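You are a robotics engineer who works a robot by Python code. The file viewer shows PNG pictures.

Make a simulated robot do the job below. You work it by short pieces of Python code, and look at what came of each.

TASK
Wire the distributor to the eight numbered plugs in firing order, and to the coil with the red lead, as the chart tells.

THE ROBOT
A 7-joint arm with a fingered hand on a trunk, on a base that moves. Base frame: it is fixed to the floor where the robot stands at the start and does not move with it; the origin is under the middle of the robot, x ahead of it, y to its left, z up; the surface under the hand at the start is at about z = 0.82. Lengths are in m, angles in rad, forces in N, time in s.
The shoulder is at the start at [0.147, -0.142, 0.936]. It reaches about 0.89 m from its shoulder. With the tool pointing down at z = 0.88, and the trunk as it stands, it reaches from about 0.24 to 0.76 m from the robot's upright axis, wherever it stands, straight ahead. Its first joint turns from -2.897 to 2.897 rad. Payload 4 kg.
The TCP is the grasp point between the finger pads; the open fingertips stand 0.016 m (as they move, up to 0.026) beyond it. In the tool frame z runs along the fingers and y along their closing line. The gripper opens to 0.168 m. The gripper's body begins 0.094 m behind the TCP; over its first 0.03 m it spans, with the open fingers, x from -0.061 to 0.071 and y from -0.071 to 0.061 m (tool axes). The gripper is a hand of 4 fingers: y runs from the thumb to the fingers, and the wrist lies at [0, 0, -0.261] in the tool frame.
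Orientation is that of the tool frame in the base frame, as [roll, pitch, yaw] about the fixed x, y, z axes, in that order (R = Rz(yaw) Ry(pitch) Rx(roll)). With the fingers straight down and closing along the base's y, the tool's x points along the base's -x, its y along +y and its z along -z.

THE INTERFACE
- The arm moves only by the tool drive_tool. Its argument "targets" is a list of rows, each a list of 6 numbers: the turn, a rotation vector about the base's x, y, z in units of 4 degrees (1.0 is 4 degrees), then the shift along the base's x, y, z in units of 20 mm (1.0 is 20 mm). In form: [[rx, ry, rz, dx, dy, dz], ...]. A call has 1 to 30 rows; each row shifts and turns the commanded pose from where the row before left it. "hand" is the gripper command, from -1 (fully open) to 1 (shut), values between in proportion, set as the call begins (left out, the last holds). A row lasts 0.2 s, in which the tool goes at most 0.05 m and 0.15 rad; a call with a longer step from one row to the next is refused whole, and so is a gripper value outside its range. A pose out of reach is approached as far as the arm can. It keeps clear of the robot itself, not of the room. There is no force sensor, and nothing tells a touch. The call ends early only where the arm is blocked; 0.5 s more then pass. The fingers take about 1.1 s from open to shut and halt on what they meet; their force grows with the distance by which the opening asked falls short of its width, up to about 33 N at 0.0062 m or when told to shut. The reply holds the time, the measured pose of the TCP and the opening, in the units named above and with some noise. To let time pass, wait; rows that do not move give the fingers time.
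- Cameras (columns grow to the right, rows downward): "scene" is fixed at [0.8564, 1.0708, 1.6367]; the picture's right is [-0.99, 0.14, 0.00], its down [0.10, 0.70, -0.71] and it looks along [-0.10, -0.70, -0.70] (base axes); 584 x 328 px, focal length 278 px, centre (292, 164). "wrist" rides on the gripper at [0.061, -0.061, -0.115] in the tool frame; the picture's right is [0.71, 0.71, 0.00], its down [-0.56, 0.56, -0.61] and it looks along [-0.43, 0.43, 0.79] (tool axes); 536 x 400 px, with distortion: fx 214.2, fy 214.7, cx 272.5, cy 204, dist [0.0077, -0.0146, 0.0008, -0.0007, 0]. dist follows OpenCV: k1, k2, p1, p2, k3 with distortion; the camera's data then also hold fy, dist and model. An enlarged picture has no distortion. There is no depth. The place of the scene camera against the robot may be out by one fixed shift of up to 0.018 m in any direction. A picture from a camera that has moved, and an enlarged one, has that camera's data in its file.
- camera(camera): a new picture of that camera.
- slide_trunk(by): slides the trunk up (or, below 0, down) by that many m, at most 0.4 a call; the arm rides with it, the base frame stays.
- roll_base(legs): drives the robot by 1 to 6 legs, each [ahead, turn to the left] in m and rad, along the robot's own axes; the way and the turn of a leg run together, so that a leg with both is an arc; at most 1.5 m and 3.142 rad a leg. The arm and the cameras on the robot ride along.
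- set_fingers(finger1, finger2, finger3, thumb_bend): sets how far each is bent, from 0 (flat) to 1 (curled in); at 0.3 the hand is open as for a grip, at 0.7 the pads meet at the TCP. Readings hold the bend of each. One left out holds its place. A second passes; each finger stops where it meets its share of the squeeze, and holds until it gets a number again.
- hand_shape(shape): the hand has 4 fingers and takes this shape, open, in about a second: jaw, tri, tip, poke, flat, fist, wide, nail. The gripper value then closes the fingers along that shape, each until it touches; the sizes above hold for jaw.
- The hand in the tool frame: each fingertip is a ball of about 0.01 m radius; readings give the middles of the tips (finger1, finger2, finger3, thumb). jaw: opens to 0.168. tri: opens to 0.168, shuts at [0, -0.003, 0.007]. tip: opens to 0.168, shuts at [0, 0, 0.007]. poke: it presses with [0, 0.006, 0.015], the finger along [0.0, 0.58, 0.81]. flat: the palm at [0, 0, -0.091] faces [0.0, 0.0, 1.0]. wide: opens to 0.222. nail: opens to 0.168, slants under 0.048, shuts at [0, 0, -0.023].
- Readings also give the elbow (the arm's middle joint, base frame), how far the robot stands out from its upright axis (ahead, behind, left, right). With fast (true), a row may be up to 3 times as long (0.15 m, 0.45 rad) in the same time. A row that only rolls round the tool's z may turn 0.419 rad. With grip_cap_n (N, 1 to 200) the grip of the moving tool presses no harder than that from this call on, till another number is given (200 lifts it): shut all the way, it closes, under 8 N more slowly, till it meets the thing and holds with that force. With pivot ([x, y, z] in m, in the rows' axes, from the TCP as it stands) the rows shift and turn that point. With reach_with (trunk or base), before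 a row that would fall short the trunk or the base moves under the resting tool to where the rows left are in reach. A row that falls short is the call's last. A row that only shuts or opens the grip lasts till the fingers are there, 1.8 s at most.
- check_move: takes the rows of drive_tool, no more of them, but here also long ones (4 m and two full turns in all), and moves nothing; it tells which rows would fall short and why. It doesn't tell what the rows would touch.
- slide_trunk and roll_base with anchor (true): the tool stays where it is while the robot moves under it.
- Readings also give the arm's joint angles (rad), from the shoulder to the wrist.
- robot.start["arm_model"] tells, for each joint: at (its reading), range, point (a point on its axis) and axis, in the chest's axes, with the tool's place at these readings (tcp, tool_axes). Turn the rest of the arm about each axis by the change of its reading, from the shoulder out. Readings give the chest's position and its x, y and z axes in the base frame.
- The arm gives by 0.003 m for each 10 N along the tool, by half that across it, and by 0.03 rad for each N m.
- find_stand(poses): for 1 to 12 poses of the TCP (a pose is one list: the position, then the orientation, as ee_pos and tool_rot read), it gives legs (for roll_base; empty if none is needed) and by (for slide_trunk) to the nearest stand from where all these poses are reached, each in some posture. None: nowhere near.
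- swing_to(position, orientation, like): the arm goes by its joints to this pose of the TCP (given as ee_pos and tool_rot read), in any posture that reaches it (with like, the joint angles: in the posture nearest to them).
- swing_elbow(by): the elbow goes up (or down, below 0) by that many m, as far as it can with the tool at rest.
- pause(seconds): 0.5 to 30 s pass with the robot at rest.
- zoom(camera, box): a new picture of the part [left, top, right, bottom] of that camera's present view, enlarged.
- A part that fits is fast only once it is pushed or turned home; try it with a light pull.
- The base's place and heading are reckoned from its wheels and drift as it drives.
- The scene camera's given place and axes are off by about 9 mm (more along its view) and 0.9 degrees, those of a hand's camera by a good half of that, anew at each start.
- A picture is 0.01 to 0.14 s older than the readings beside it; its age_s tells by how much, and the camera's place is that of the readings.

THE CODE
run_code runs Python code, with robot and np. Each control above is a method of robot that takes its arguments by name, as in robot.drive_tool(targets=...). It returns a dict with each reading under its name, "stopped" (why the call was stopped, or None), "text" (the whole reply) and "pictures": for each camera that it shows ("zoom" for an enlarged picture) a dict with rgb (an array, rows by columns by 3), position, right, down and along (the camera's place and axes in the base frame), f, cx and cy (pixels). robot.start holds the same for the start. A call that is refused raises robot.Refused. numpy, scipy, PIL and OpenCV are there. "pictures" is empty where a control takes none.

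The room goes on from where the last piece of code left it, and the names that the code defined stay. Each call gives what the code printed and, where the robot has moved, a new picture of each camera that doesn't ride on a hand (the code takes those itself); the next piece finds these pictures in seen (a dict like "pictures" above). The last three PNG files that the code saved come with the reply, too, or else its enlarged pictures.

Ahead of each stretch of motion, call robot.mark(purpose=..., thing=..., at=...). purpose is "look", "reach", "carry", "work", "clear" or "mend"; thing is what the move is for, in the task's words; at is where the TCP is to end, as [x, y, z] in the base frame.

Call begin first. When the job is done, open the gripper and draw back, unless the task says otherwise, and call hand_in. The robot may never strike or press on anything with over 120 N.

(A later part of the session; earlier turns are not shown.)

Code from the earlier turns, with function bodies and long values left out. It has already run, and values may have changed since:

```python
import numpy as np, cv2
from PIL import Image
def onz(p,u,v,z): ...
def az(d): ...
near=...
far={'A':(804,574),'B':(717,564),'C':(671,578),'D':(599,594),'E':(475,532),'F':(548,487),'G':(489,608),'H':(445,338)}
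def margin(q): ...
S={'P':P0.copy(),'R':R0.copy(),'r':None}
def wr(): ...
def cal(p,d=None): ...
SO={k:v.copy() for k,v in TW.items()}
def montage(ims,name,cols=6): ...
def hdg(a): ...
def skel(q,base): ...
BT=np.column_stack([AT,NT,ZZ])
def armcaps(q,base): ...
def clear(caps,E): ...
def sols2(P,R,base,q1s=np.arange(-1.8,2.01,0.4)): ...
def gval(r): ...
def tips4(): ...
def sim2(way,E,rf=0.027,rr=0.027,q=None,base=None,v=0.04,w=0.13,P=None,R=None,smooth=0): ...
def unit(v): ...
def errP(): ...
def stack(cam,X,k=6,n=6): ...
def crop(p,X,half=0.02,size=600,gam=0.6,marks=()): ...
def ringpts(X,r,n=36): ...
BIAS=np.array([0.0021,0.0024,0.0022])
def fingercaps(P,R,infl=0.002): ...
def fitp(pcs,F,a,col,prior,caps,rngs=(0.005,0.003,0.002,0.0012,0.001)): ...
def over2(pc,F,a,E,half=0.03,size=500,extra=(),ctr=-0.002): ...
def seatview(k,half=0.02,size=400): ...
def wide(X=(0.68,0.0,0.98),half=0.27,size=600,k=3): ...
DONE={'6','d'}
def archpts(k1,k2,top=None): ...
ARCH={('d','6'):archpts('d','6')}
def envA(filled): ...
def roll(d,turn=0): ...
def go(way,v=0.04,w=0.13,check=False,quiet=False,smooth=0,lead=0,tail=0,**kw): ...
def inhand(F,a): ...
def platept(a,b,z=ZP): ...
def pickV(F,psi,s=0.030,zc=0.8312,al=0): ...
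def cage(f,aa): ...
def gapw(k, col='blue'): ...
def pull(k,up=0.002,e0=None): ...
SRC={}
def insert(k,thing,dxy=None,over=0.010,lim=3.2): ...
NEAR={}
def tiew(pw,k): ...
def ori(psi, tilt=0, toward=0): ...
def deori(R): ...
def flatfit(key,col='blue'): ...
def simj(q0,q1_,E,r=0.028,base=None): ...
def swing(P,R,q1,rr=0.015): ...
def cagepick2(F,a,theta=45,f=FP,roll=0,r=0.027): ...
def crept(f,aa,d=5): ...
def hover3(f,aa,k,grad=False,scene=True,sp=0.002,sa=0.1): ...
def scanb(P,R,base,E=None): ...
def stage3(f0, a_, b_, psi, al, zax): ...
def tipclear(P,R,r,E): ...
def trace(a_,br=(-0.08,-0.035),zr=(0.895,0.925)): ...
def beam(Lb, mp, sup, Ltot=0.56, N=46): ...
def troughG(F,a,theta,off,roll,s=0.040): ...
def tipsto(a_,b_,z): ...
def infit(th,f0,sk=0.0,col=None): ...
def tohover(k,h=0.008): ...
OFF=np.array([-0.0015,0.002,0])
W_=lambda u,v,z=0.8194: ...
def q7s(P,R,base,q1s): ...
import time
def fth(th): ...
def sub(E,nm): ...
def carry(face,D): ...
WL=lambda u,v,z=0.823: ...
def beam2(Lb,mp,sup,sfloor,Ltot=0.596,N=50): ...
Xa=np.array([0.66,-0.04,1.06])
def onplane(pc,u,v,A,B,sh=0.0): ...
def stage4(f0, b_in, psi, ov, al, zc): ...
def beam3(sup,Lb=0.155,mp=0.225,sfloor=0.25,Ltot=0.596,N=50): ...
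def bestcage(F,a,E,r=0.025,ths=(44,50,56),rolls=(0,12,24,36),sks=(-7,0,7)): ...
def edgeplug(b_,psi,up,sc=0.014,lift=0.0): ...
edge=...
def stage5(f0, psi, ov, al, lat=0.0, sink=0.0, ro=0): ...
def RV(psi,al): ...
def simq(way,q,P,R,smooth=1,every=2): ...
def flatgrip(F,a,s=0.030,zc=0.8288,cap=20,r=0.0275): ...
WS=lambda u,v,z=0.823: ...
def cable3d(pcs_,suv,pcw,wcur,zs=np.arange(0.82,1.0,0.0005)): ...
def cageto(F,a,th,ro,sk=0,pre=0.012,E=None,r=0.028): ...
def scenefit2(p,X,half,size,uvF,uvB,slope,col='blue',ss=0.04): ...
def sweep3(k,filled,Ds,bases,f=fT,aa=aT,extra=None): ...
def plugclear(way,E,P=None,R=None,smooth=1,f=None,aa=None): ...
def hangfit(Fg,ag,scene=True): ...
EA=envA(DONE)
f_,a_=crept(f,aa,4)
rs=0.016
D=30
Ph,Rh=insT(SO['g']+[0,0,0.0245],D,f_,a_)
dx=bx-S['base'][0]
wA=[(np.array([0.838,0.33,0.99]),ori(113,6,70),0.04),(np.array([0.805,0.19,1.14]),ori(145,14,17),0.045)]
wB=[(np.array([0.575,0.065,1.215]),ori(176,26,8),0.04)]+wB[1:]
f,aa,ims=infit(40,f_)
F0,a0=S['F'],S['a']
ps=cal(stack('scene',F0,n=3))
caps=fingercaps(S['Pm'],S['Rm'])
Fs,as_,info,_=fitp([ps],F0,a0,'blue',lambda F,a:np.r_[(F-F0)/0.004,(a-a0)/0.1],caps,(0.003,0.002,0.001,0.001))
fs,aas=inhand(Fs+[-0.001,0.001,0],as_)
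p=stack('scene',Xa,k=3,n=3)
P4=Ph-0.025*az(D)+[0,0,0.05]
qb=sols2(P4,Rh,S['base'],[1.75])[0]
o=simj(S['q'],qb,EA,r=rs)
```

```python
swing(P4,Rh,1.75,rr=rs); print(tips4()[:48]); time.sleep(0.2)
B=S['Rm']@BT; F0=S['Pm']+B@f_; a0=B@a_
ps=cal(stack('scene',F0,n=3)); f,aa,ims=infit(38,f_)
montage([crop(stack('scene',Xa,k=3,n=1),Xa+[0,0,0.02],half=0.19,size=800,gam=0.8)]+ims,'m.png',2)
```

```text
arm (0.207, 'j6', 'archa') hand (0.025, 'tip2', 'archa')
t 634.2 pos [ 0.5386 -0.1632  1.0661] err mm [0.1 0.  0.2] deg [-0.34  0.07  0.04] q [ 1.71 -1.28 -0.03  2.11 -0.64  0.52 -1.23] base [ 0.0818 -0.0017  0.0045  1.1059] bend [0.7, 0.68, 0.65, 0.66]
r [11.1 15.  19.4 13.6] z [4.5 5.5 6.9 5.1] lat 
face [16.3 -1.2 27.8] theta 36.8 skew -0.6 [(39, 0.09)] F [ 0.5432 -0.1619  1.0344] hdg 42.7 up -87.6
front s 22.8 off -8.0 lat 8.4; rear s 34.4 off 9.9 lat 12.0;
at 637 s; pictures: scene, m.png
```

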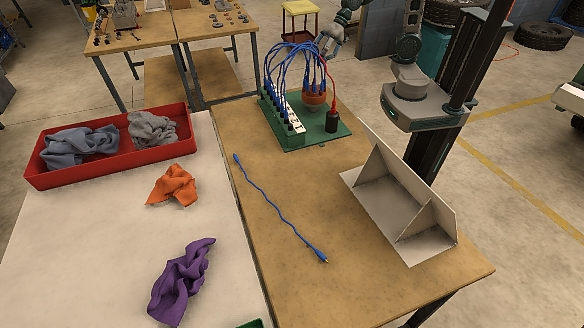

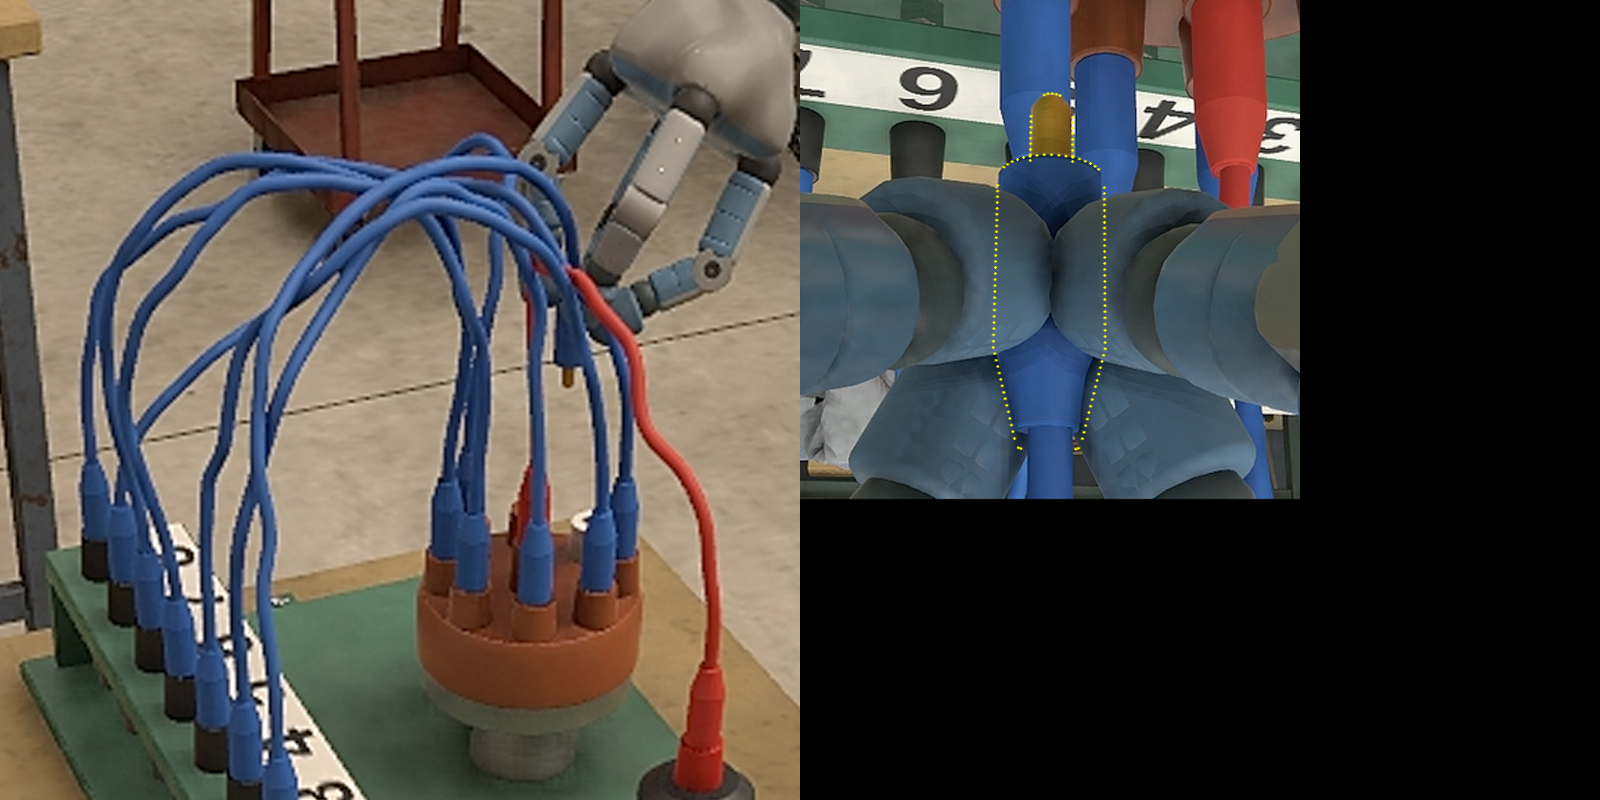

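```python
import time,inspect
print(Ph,deori(Rh),f_,a_,S['P'],S['Pm'],BIAS,OFF,SO['g'])
print(tips4())
w=robot.camera(camera='wrist')['pictures']['wrist']; s=robot.camera(camera='scene')['pictures']['scene']
from PIL import Image
Image.fromarray(w['rgb']).resize((1072,800)).save('w.png')
z=robot.zoom(camera='scene',box=[300,50,420,130])['pictures']['zoom']; Image.fromarray(z['rgb']).save('z.png')
Image.fromarray(s['rgb']).resize((1168,656)).save('s.png')
```

```text
[ 0.5601 -0.1507  1.0159] (np.float64(207.9), np.float64(39.5), np.float64(30.0)) [ 0.0139 -0.0009  0.0327] [ 0.6356 -0.0233  0.7717] [ 0.5385 -0.1632  1.0659] [ 0.5386 -0.1632  1.0661] [0.001  0.0034 0.0008] [-0.002   0.0005  0.    ] [ 0.5691 -0.1461  0.9573]
r [11.1 15.  19.4 13.6] z [4.5 5.5 6.9 5.1] lat [-0.4 -0.3  0.1  0.4] zW [1.0576 1.0689 1.0692 1.0557]
at 638 s; pictures: w.png, z.png, s.png
```

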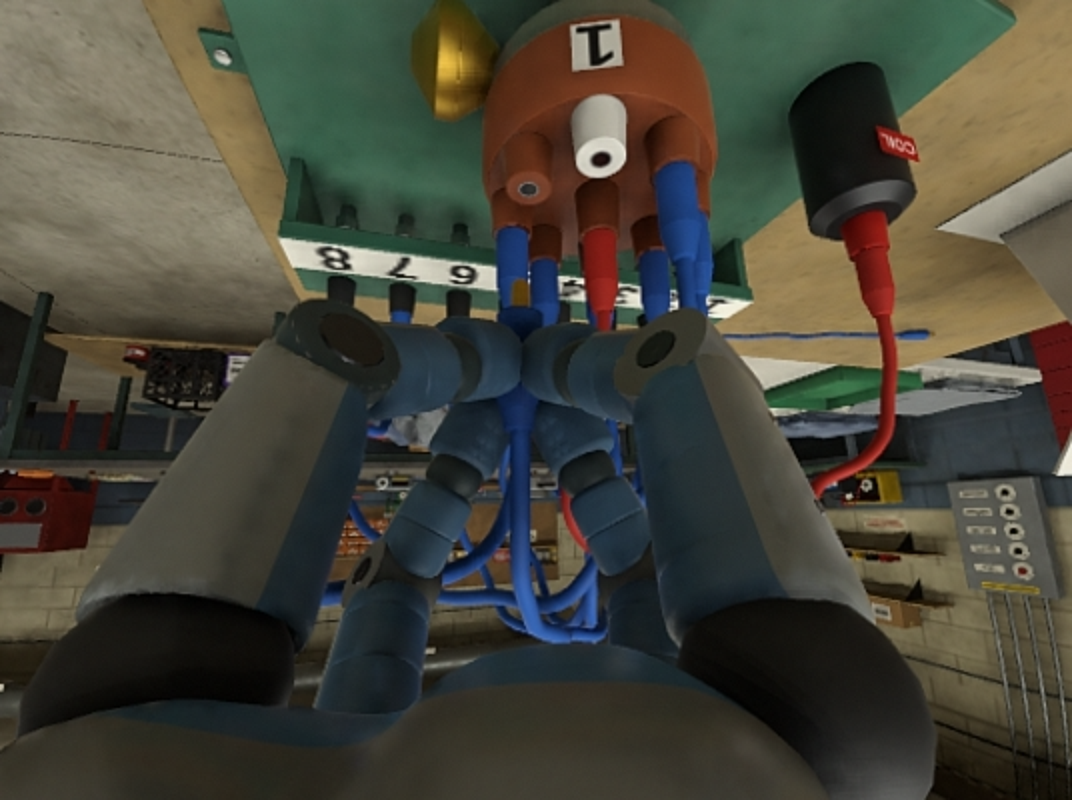

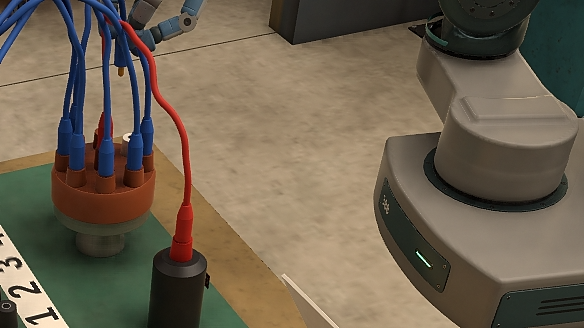

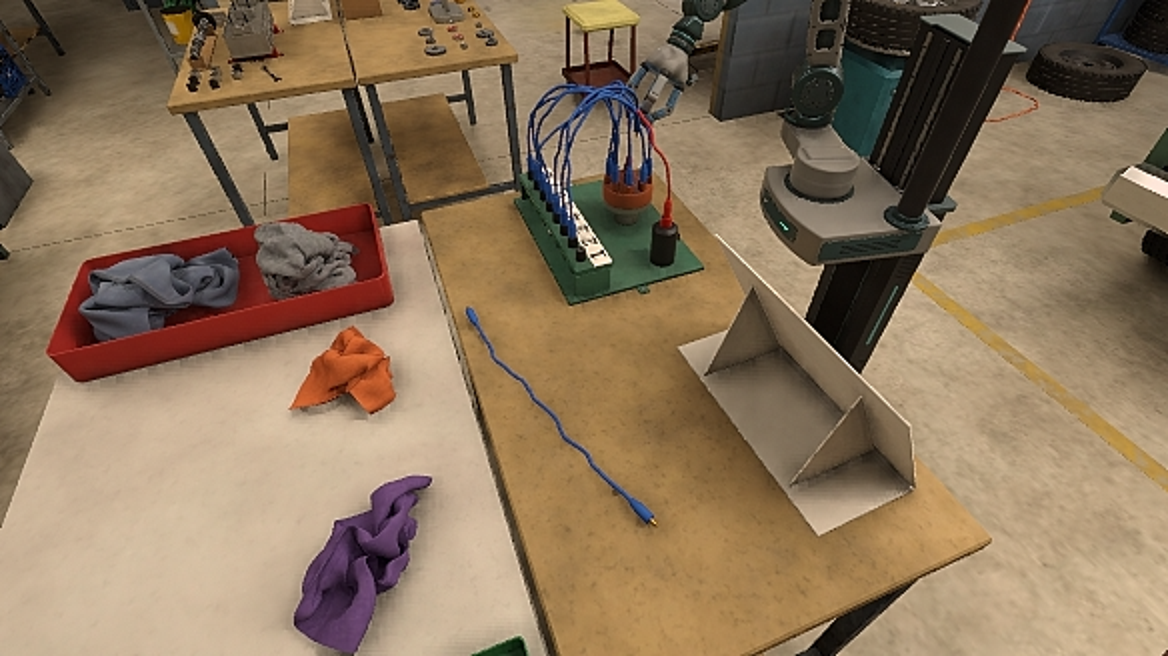

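```python
robot.mark(purpose='carry',thing='blue lead from plug 2, to its distributor tower',at=list(map(float,Ph)))
go([(Ph+[0,0,0.015]-0.003*az(30),Rh,0.02),(Ph,Rh,0.01)],smooth=1)
print(tips4())
f_,a_,ims=hover3(f_,a_,'g',grad=True,sa=0.05)
montage(ims,'m.png',2)
```

```text
t 639.5 pos [ 0.5603 -0.1518  1.0177] err mm [ 0.2 -1.1  1.8] deg [ 0.08 -0.12  0.03] q [ 1.66 -1.29  0.08  2.17 -0.56  0.35 -1.29] base [ 0.0816 -0.0017  0.0045  1.1059] bend [0.7, 0.68, 0.65, 0.67]
r [11.1 15.  19.4 13.6] z [4.5 5.5 6.9 5.1] lat [-0.4 -0.3  0.1  0.4] zW [1.0092 1.0206 1.0209 1.0072]
wrist hole off [-2.4  1.3  0. ] 50
dl 1.6 face [13.6 -1.9 32.7] theta 36.2 skew -0.2 [(43, 0.1)] r [11.1 15.  19.4 13.6] z [4.5 5.5 6.9 5.1] lat 
front s 25.2 off -12.8 lat 8.4; rear s 36.7 off 5.2 lat 12.0; 
tip-hole [ 2.6 -1.2 10.7] lean [2.2 2.7] los [ 0.8278  0.3826 -0.4104]
at 640 s; pictures: scene, m.png
```

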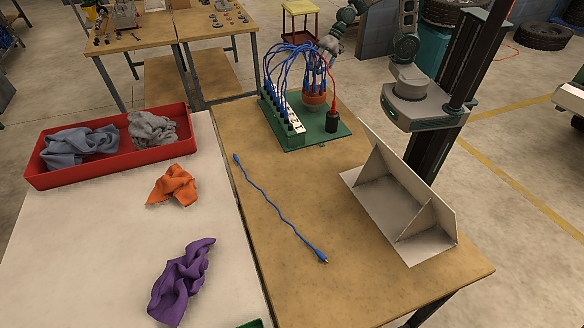

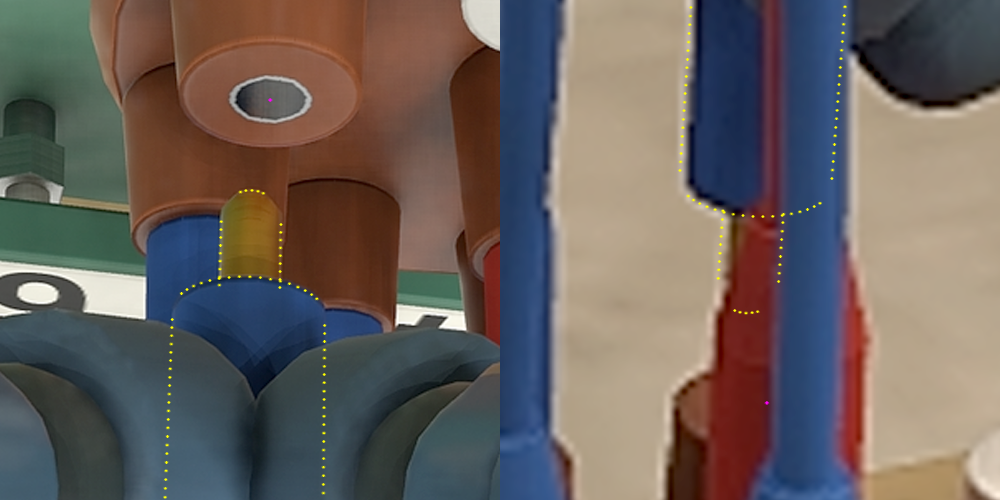

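```python
F,a=S['F'],S['a']
ps=stack('scene',SO['g']+[0,0,0.015],n=5); pcs_=cal(ps)
pw=stack('wrist',SO['g']+[0,0,0.005],k=4,n=2); pcw,dw=tiew(pw,'g')
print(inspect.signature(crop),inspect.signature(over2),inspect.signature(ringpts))
i1=over2(pcw,F,a,None,half=0.022,size=600,extra=list(ringpts(SO['g'],0.0095,32)),ctr=0.018)
i2=over2(pcs_,F,a,None,half=0.03,size=900,extra=list(ringpts(SO['g'],0.0095,32))+list(ringpts(SO['W'],0.0095,32)),ctr=0.014)
i1.save('a.png') if hasattr(i1,'save') else Image.fromarray(i1).save('a.png')
i2.save('b.png') if hasattr(i2,'save') else Image.fromarray(i2).save('b.png')
```

```text
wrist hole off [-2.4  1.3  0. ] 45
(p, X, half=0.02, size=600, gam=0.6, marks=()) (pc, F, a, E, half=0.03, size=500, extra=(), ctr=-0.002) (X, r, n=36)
at 640 s; pictures: a.png, b.png
```

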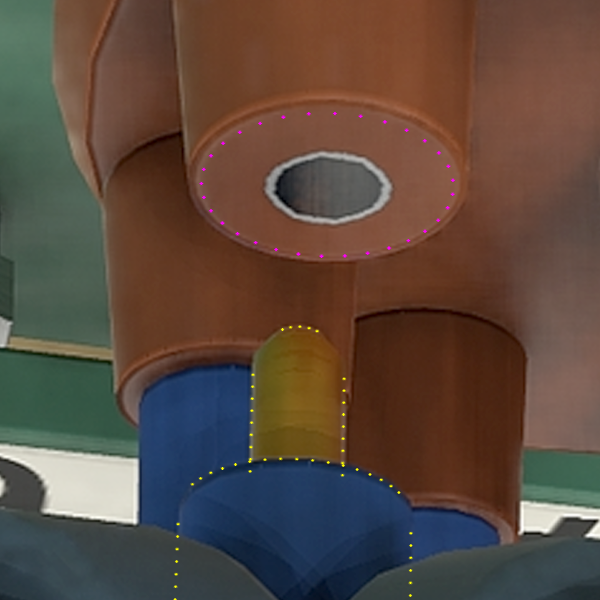

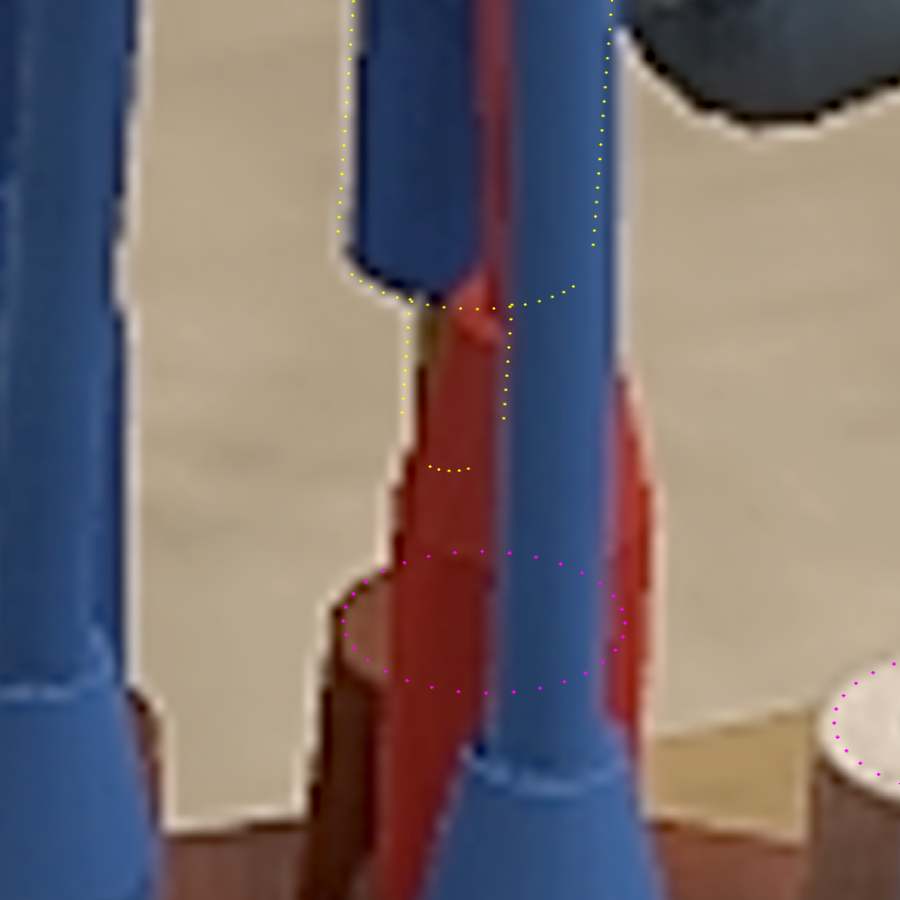

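```python
S['F']=S['F']-0.00085*S['los']
B=S['Rm']@BT; f_=B.T@(S['F']-S['Pp']); a_=B.T@S['a']
P1,R1=tohover('g',h=0.007)
print(P1,S['P'])
robot.mark(purpose='carry',thing='blue lead from plug 2, to its distributor tower',at=list(map(float,P1)))
go([(P1,R1,0.004)],w=0.05)
f_,a_,ims=hover3(f_,a_,'g',grad=True,sa=0.03)
montage(ims,'m.png',2)
```

```text
seated pose (np.float64(208.3), np.float64(36.3), np.float64(28.3)) (0.009025003798029927, 'tip3', 'Pf') (0.004260924247354431, 'tip2', 'PC')
[ 0.5601 -0.1469  1.0123] [ 0.5601 -0.1507  1.0159]
t 640.6 pos [ 0.5605 -0.1469  1.0139] err mm [0.4 0.  1.6] deg [ 0.22 -0.23  0.2 ] q [ 1.62 -1.32  0.06  2.17 -0.48  0.39 -1.28] base [ 0.0819 -0.0016  0.0045  1.1059] bend [0.7, 0.68, 0.65, 0.67]
wrist hole off [-2.7 -0.8  0. ] 44
dl 3.4 face [13.1 -1.9 33. ] theta 35.4 skew 0.0 [(52, 0.12)] r [11.1 15.  19.4 13.4] z [4.5 5.5 6.9 5.3] lat 
front s 25.4 off -12.9 lat 8.4; rear s 36.6 off 5.2 lat 12.0; 
tip-hole [2.6 0.6 5.1] lean [0.9 0.6] los [ 0.8103  0.3751 -0.4502]
at 641 s; pictures: scene, m.png
```

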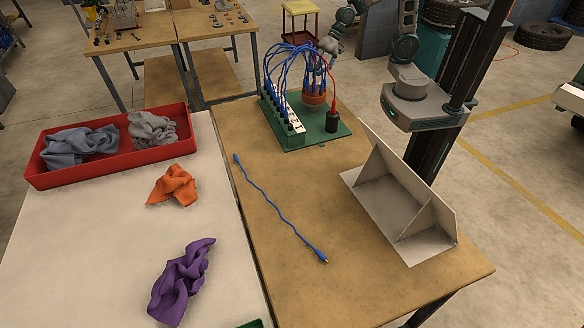

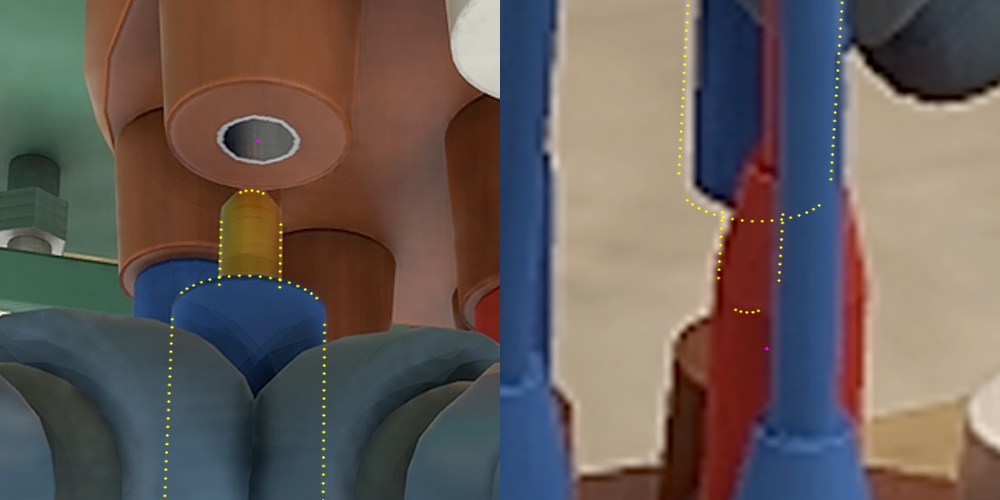

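```python
S['F']=S['F']-0.002*S['los']
BIAS[:]=errP()
insert('g','blue lead from plug 2, into its distributor tower')
```

```text
entered, extra give mm -0.6 r [11.1 15.  19.4 13.4] z [4.5 5.5 6.9 5.3] lat 
pressed, give mm 8.2 xy [ 0.3 -0.1] r [10.2 15.  19.5 12.9] z [4.4 5.5 6.4 4.2] lat
at 644 s; pictures: scene, m.png
```

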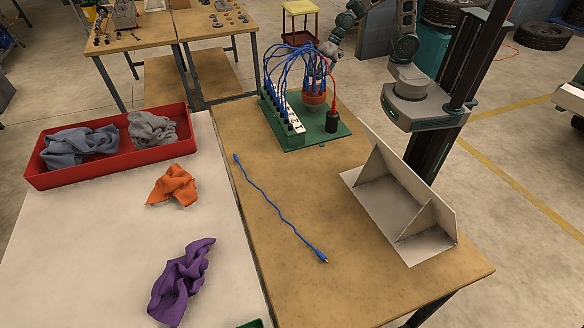

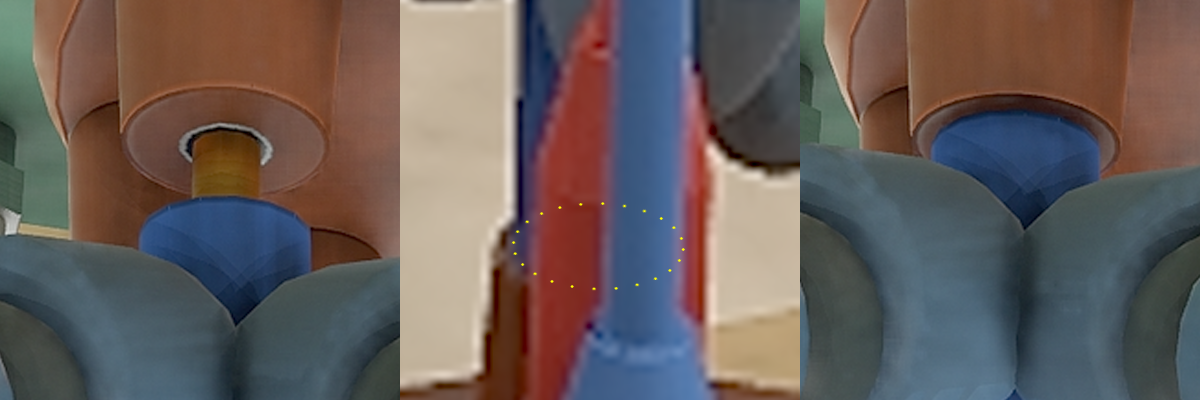

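```python
robot.mark(purpose='work',thing='blue lead from plug 2, light pull at its distributor tower',at=list(map(float,S['Pm']+[0,0,0.002])))
print(S['e0'],errP(),S['Pm'])
pull('g',up=0.0035)
print(errP(),S['Pm'])
montage([gapw('g'),seatview('g')],'m.png',2)
```

```text
0.0015569654626201856 [ 0.0003 -0.0001  0.0098] [ 0.5602 -0.1464  0.9907]
pull, err z mm -0.8 r [10.2 15.  19.5 12.6] z [4.4 4.3 6.4 4.9] lat 
[ 0.0011 -0.0007 -0.0008] [ 0.561  -0.147   0.9918]
at 645 s; pictures: scene, m.png
```

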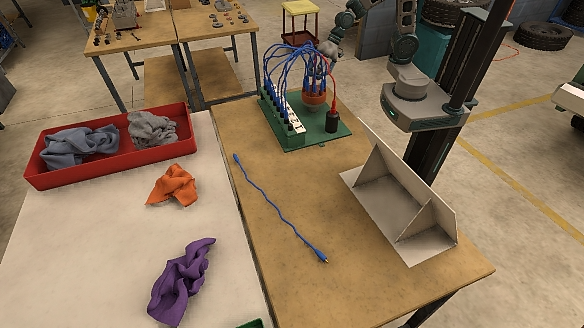

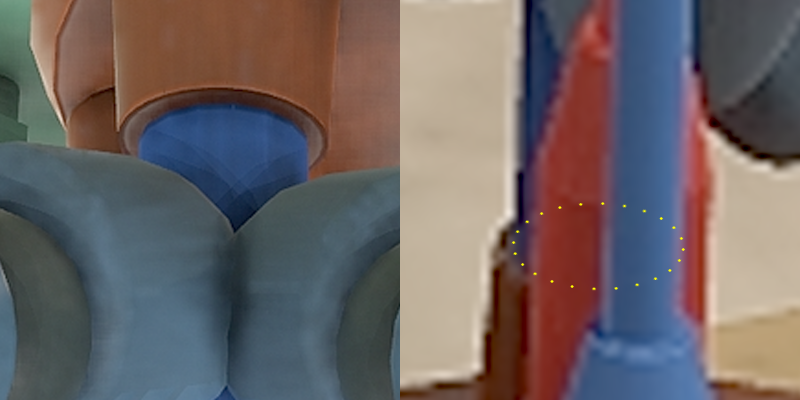

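```python
DONE.add('g')
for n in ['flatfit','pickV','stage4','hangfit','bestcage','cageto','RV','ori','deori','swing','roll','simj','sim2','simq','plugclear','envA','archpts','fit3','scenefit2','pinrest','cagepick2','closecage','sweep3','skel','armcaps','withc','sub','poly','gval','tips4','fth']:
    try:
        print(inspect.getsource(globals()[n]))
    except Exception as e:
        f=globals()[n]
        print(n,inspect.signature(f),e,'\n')
print({k:np.shape(v) for k,v in ARCH.items()})
```

```text
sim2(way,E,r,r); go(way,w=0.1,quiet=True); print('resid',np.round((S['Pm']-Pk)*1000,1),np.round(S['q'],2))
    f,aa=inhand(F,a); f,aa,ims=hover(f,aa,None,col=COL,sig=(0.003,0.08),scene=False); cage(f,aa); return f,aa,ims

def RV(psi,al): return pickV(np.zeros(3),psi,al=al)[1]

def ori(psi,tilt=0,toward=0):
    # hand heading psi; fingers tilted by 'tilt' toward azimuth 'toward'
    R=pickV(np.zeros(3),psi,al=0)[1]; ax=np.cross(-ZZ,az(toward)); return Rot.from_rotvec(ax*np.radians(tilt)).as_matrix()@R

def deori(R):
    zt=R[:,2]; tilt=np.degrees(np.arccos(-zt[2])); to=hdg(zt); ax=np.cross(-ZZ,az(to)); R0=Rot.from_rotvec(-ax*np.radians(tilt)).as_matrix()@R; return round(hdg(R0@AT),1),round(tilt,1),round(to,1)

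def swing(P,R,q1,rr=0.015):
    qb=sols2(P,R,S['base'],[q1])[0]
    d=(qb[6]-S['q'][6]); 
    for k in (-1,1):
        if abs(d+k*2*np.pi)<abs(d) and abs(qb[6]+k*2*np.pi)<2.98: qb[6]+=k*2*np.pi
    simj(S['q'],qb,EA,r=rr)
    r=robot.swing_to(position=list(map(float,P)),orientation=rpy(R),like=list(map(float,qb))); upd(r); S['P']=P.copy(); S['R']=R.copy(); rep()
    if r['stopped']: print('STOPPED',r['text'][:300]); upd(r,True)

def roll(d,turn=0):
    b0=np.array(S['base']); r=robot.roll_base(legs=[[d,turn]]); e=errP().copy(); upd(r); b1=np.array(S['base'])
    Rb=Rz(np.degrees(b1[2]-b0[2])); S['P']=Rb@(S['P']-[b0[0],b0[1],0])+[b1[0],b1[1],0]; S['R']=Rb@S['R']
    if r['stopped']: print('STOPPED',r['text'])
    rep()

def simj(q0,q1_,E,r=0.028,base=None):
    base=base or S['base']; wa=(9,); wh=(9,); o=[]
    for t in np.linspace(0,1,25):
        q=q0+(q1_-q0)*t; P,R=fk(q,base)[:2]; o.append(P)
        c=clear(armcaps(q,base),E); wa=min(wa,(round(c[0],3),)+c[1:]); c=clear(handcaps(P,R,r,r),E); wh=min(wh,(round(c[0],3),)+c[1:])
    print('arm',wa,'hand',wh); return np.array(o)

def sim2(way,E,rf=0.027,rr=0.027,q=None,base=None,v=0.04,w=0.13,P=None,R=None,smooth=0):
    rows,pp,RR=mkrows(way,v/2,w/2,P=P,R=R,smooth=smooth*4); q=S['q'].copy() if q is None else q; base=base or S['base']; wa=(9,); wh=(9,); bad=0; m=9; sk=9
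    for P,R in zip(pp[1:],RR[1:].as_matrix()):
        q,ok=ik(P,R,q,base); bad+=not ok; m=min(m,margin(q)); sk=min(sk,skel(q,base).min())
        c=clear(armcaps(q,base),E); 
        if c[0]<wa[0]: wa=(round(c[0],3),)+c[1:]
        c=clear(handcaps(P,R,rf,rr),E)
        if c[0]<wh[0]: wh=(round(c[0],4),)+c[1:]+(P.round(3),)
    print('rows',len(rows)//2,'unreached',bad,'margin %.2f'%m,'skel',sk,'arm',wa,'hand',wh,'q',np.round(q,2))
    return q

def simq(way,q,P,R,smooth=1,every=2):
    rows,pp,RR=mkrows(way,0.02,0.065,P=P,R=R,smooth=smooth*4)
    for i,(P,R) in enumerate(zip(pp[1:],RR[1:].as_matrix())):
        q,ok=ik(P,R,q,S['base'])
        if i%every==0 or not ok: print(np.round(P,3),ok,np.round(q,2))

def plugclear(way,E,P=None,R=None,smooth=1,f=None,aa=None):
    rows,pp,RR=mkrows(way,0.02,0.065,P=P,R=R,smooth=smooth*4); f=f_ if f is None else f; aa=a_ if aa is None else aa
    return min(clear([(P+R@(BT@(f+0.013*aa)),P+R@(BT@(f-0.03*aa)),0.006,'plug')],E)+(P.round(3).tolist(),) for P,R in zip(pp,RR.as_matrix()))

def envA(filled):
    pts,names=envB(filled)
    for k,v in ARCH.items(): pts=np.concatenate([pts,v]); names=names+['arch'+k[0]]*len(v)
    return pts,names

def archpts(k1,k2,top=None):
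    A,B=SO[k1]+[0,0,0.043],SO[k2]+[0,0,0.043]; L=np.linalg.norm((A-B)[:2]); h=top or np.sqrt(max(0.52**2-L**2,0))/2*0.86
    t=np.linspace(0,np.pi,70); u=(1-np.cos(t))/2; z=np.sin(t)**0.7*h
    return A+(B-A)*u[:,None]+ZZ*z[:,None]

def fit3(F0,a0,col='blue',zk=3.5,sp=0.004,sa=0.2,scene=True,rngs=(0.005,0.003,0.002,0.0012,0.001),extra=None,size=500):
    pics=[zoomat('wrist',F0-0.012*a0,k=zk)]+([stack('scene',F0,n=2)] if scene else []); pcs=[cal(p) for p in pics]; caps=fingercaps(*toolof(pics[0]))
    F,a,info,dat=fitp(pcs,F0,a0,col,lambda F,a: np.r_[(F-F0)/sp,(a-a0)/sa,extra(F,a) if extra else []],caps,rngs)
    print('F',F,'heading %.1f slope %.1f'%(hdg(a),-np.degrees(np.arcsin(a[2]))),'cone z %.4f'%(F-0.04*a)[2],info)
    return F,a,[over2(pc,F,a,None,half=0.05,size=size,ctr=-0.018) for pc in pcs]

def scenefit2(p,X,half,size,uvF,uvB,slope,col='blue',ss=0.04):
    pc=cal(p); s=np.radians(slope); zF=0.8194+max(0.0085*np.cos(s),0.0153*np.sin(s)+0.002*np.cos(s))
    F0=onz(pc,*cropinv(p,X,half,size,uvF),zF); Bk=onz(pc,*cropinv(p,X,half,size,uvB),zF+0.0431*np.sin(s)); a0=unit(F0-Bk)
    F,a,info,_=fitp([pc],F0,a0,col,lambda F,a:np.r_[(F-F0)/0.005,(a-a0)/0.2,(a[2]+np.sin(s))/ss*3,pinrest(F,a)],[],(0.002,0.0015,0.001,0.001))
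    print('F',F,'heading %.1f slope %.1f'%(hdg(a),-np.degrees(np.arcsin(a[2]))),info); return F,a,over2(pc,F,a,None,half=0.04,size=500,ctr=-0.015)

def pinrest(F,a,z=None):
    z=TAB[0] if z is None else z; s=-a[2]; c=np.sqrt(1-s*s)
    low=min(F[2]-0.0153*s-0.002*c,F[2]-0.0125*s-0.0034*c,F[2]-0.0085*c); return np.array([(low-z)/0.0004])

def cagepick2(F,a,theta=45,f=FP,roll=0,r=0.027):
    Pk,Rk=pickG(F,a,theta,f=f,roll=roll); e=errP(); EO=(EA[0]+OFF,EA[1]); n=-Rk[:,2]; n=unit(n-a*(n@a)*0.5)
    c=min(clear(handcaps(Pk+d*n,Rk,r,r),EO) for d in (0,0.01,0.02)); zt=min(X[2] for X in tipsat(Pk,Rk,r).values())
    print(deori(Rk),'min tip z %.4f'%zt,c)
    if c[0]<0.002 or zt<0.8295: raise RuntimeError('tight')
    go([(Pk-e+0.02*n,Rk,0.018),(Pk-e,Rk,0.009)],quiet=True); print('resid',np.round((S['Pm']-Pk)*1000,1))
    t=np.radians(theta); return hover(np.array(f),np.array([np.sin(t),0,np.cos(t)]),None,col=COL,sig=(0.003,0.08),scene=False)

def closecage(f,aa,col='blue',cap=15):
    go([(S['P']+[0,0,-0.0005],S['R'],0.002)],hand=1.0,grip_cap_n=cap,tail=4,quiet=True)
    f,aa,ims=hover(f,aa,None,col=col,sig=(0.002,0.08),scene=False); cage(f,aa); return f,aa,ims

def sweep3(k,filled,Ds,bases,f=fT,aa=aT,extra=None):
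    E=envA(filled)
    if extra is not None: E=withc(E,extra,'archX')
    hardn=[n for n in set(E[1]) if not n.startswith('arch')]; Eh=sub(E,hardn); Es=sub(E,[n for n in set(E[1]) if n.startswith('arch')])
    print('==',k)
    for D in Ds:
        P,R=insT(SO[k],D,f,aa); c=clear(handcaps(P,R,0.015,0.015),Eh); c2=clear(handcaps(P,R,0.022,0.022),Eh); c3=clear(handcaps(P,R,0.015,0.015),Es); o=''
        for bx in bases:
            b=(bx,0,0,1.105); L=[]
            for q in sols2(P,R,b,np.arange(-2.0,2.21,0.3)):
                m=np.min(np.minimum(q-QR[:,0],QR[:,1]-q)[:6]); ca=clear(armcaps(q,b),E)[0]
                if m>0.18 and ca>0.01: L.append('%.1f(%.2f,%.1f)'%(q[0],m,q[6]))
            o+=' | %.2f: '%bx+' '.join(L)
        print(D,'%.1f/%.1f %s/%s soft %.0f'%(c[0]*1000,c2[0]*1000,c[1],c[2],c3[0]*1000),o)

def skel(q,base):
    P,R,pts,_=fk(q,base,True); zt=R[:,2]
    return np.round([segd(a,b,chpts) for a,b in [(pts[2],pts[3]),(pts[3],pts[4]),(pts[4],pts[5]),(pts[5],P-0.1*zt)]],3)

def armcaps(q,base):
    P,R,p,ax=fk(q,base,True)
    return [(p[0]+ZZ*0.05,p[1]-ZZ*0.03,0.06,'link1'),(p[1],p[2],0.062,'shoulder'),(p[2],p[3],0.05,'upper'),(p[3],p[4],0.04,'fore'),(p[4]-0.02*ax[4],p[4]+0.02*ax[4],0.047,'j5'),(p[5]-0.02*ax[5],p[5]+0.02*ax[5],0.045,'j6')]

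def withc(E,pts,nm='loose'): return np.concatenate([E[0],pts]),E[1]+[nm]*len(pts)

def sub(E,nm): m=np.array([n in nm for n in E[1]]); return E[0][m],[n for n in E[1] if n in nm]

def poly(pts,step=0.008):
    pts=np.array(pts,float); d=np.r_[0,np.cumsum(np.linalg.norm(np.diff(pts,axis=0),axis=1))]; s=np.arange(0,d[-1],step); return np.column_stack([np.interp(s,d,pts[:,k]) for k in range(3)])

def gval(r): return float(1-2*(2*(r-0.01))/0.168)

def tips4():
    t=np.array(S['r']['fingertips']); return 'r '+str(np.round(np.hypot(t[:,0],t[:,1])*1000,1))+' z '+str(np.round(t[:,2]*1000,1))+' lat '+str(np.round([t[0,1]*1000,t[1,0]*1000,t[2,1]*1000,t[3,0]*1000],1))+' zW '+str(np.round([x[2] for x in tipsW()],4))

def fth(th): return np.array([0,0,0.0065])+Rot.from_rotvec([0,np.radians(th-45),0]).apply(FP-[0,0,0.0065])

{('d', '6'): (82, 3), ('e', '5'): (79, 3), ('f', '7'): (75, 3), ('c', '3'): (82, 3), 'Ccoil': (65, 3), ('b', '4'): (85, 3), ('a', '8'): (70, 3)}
at 645 s; pictures: none, as the robot has not moved
```

```python
def showway(w):
    for x in w: print('  ',np.round(x[0],4),[float(v) for v in deori(x[1])],x[2:] )
for n in ['wS','wT','wC','wD','wL','wO','wA','wB','wR','wayf']:
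    try: print(n); showway(globals()[n])
    except Exception as e: print(e)
im=flatfit('G')
p=stack('scene',np.array([0.86,0.42,0.83]),n=2)
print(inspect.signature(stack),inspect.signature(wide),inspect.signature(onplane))
z=robot.zoom(camera='scene',box=[200,130,420,290])['pictures']['zoom']
Image.fromarray(z['rgb']).resize((z['rgb'].shape[1]*2,z['rgb'].shape[0]*2),Image.LANCZOS).save('z.png')
montage([im],'m.png',1)
print(edge[:3],edge[-3:],len(edge))
```

```text
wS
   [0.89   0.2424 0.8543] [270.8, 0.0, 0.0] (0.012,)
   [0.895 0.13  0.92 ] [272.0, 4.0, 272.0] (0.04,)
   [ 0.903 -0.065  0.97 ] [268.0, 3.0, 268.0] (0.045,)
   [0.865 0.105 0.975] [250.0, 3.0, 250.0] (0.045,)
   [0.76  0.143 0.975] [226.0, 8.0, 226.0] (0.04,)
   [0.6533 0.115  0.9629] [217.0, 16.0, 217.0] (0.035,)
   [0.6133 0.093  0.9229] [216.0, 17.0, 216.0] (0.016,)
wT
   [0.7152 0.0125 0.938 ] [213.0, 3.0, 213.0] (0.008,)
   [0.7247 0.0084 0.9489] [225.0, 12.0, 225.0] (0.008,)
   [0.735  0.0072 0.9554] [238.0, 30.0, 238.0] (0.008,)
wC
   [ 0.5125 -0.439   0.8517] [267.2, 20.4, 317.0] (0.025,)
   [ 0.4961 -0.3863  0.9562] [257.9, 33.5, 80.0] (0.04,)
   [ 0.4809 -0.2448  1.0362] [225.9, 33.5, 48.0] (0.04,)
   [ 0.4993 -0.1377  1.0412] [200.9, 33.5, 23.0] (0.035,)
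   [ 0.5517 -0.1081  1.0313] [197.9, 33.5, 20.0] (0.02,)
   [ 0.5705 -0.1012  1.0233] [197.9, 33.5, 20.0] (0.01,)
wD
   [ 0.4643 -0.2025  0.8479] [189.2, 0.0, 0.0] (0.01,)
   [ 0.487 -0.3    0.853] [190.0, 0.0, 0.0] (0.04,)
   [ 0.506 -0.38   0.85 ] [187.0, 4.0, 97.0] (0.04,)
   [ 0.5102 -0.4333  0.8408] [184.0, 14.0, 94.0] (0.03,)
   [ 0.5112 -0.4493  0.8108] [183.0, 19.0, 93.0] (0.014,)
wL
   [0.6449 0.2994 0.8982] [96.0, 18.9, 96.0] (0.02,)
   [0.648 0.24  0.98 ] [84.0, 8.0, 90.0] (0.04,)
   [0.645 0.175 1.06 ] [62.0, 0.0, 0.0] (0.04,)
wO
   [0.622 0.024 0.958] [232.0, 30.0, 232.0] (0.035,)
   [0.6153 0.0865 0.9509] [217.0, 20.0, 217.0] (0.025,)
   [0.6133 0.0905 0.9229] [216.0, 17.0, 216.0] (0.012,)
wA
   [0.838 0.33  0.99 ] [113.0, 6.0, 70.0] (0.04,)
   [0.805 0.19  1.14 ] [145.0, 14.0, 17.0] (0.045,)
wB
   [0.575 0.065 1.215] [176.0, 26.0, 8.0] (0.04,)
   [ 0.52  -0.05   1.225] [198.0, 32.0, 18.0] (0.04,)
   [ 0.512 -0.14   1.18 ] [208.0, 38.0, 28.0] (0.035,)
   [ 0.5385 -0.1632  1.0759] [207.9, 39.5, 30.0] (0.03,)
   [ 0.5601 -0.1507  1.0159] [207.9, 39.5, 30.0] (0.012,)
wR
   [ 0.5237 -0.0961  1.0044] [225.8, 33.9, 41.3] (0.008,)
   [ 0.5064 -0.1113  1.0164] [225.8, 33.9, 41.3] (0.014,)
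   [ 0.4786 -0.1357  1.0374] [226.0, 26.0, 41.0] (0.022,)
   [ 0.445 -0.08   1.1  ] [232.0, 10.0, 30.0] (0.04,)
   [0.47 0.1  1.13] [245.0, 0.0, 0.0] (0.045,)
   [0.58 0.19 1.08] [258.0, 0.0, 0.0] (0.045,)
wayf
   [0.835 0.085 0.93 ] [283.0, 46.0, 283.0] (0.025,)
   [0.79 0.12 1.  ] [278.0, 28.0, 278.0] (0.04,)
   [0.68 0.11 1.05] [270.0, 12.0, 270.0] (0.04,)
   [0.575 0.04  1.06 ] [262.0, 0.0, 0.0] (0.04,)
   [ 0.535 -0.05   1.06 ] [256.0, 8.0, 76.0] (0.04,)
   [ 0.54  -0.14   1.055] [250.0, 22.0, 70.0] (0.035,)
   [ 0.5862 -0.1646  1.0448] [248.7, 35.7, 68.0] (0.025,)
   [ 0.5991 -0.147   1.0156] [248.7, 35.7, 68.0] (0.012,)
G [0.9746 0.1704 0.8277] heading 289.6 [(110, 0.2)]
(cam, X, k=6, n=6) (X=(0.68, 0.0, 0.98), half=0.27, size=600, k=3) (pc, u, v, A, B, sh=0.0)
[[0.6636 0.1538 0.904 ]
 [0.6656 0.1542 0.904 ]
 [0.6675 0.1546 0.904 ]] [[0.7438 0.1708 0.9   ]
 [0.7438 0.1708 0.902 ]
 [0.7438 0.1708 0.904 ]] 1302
at 645 s; pictures: z.png, m.png
```

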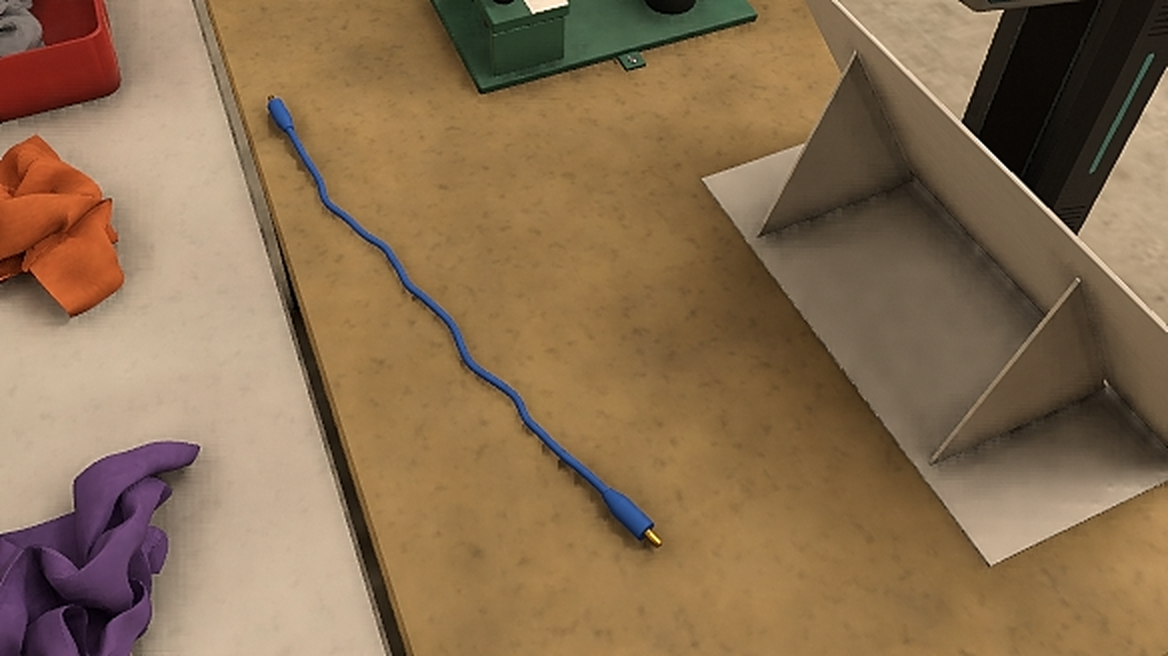

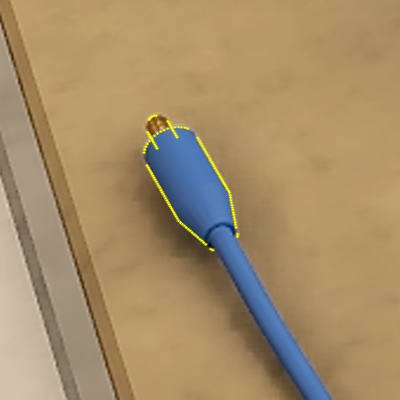

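```python
print({k:(np.round(v[0],3),round(hdg(v[1]))) for k,v in NEAR.items()})
print('far',far); print('near',near); print('SRC',{k:np.shape(v) if not isinstance(v,(dict,tuple)) else type(v) for k,v in SRC.items()})
pc=cal(z)
pts=[(280,110),(292,132),(315,175),(325,203),(355,227),(385,247),(410,287),(450,322),(468,362),(515,395),(530,425),(570,462),(608,493),(647,533),(658,543)]
Gp=np.array([onz(pc,u/2,v/2,0.824) for u,v in pts]); print(np.round(Gp,3)); print(np.linalg.norm(np.diff(Gp,axis=0),axis=1).sum())
print([platept(a,b) for a,b in [(-0.035,-0.058),(-0.035,0.024),(0,0),(0.05,0)]],SO['1'],SO['2'])
```

```text
{'C': (array([0.73 , 0.219, 0.828]), 281), 'D': (array([0.8  , 0.223, 0.828]), 281), 'E': (array([0.9  , 0.15 , 0.828]), 285), 'F': (array([0.893, 0.221, 0.828]), 271), 'G': (array([0.975, 0.17 , 0.828]), 290), 'H': (array([ 0.913, -0.075,  0.828]), 284), 'R': (array([ 0.47 , -0.231,  0.828]), 280)}
far {'A': (804, 574), 'B': (717, 564), 'C': (671, 578), 'D': (599, 594), 'E': (475, 532), 'F': (548, 487), 'G': (489, 608), 'H': (445, 338)}
near {'A': ((531, 163), (548, 187)), 'B': ((477, 158), (490, 182)), 'C': ((445, 164), (454, 190)), 'D': ((394, 172), (406, 197)), 'E': ((321, 146), (331, 170)), 'F': ((328, 177), (329, 205)), 'G': ((273, 161), (279, 187)), 'H': ((304, 54), (313, 76))}
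SRC {'hover': (), 'model': ()}
[[0.97  0.175 0.824]
 [0.958 0.21  0.824]
 [0.937 0.274 0.824]
 [0.929 0.312 0.824]
 [0.902 0.347 0.824]
 [0.877 0.376 0.824]
 [0.858 0.425 0.824]
 [0.827 0.469 0.824]
 [0.817 0.512 0.824]
 [0.783 0.55  0.824]
 [0.776 0.579 0.824]
 [0.75  0.616 0.824]
 [0.726 0.647 0.824]
 [0.705 0.683 0.824]
 [0.698 0.692 0.824]]
0.593705169440793
[array([0.6636, 0.1538, 0.904 ]), array([0.7438, 0.1708, 0.904 ]), array([0.7276, 0.1316, 0.904 ]), array([0.738 , 0.0827, 0.904 ])] [0.7276 0.1316 0.9295] [0.738  0.0825 0.9295]
at 645 s; pictures: none, as the robot has not moved
```

```python
ARCH[('g','2')]=archpts('g','2'); EA0=EA; EA=envA(DONE)
P0=S['P']; R0=S['R']; h=unit(R0[:,2]*[1,1,0])
wR=[(P0+[0,0,0.012]-0.006*h,R0,0.008),(P0+[0,0,0.02]-0.025*h,R0,0.014),(P0+[0,0,0.04]-0.055*h,ori(210,31,29),0.022),(np.array([0.455,-0.13,1.085]),ori(222,17,30),0.04),(np.array([0.445,-0.04,1.115]),ori(235,6,30),0.045),(np.array([0.47,0.10,1.13]),ori(250,0,0),0.045),(np.array([0.58,0.19,1.08]),ori(265,0,0),0.045)]
q=sim2(wR[:3],EA0,0.023,0.023,smooth=1)
q=sim2(wR[3:],EA,0.023,0.023,q=q,P=wR[2][0],R=wR[2][1],smooth=1)
go(wR,check=True,smooth=1,lead=2)
F,a=NEAR['G']; Pk,Rk=pickV(F+OFF,hdg(a),s=0.029,zc=0.8297)
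for bx in (0.235,0.25):
    b=(bx,0,0.0045,1.106); print(bx)
    for qq in sols2(Pk,Rk,b,np.arange(-1.5,1.6,0.4)): print(np.round(qq,2),round(margin(qq),2),skel(qq,b),np.round(clear(armcaps(qq,b),EA)[0],3))
print(S['r']['text'])
```

```text
rows 3 unreached 0 margin 0.35 skel 0.494 arm (0.144, 'j6', 'archa') hand (0.007, 'prox2', 'archa', array([ 0.556, -0.148,  0.998])) q [ 1.69 -1.3  -0.06  2.18 -0.51  0.6  -1.31]
rows 9 unreached 0 margin 0.39 skel 0.171 arm (0.186, 'link1', 'cap') hand (0.0337, 'tip3', 'Pg', array([ 0.503, -0.166,  1.041])) q [ 0.64 -1.41  0.39  1.28 -0.    1.47 -1.5 ]
20 every row is in reach
fingertips at the last pose, as now bent (base frame): [[0.572, 0.183, 1.075], [0.57, 0.201, 1.075], [0.595, 0.203, 1.073], [0.588, 0.18, 1.075]]
0.235
[-0.7   0.54  1.32  0.52 -0.    1.31 -2.53] 0.47 [0.198 0.239 0.396 0.46 ] 0.04
[-0.3   0.02  1.15  0.84  0.    1.15 -2.41] 0.59 [0.249 0.283 0.405 0.46 ] 0.015
[ 0.1  -0.5   1.28  0.58 -0.    1.28 -2.3 ] 0.55 [0.291 0.302 0.407 0.46 ] -0.018
0.25
[-0.7   0.53  1.17  0.79  0.    1.18 -2.53] 0.47 [0.202 0.254 0.4   0.46 ] 0.033
[-0.3   0.01  1.07  1.    0.    1.08 -2.41] 0.6 [0.253 0.295 0.408 0.46 ] 0.001
[ 0.1  -0.51  1.16  0.81  0.    1.17 -2.28] 0.72 [0.298 0.314 0.41  0.46 ] -0.013
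t: 644.9
ee_pos: [0.561, -0.147, 0.9918]
tool_rot: [2.675, 0.418, 2.745]
finger_gap: 0.015
shape: jaw
bend: [0.7, 0.68, 0.65, 0.67]
fingertips: [[0.0102, 0.0, 0.0044], [-0.0003, 0.015, 0.0043], [-0.0195, 0.0002, 0.0064], [0.0004, -0.0126, 0.0049]]
joint angles: [1.6, -1.319, 0.087, 2.208, -0.44, 0.344, -1.295]
elbow: [0.1946, -0.1817, 1.3643]
joints allow a turn about the tool's z of: [4.363, -1.745]
trunk travel left (down, up): [-0.589, 0.001]
robot x, y, heading: [0.0818, -0.0019, 0.003]
stands out: [0.52, 0.255, 0.267, 0.283]
chest position: [0.0831, -0.0031, 1.1047]
chest axes: [[1.0, 0.0045, -0.0001], [-0.0045, 1.0, 0.0003], [0.0001, -0.0003, 1.0]]
at 645 s; pictures: scene
```

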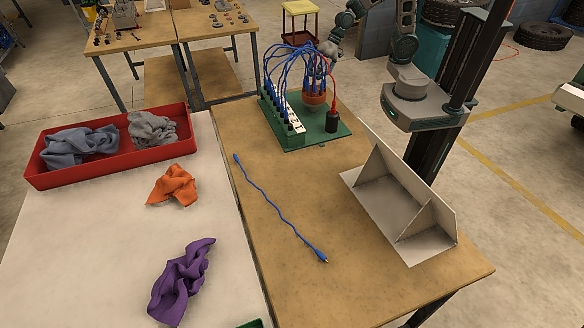

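```python
robot.mark(purpose='clear',thing='blue lead from plug 2, seated in the distributor',at=list(map(float,wR[2][0])))
go(wR[:3],lead=2,hand=gval(0.023),smooth=1)
time.sleep(0.2)
ims=[gapw('g'),seatview('g',half=0.05)]
w=robot.camera(camera='wrist')['pictures']['wrist']; Image.fromarray(w['rgb']).resize((804,600)).save('w.png')
im=wide(size=900)
montage(ims,'m.png',2); (im if hasattr(im,'save') else Image.fromarray(im)).save('z.png')
```

```text
t 647.5 pos [ 0.5106 -0.1729  1.034 ] err mm [-0.8 -0.6  1.4] deg [ 0.29 -0.01 -0.23] q [ 1.68 -1.28 -0.06  2.18 -0.52  0.61 -1.31] base [ 0.0831 -0.0029  0.0045  1.1049] bend [0.64, 0.64, 0.64, 0.64]
at 648 s; pictures: scene, w.png, m.png, z.png
```

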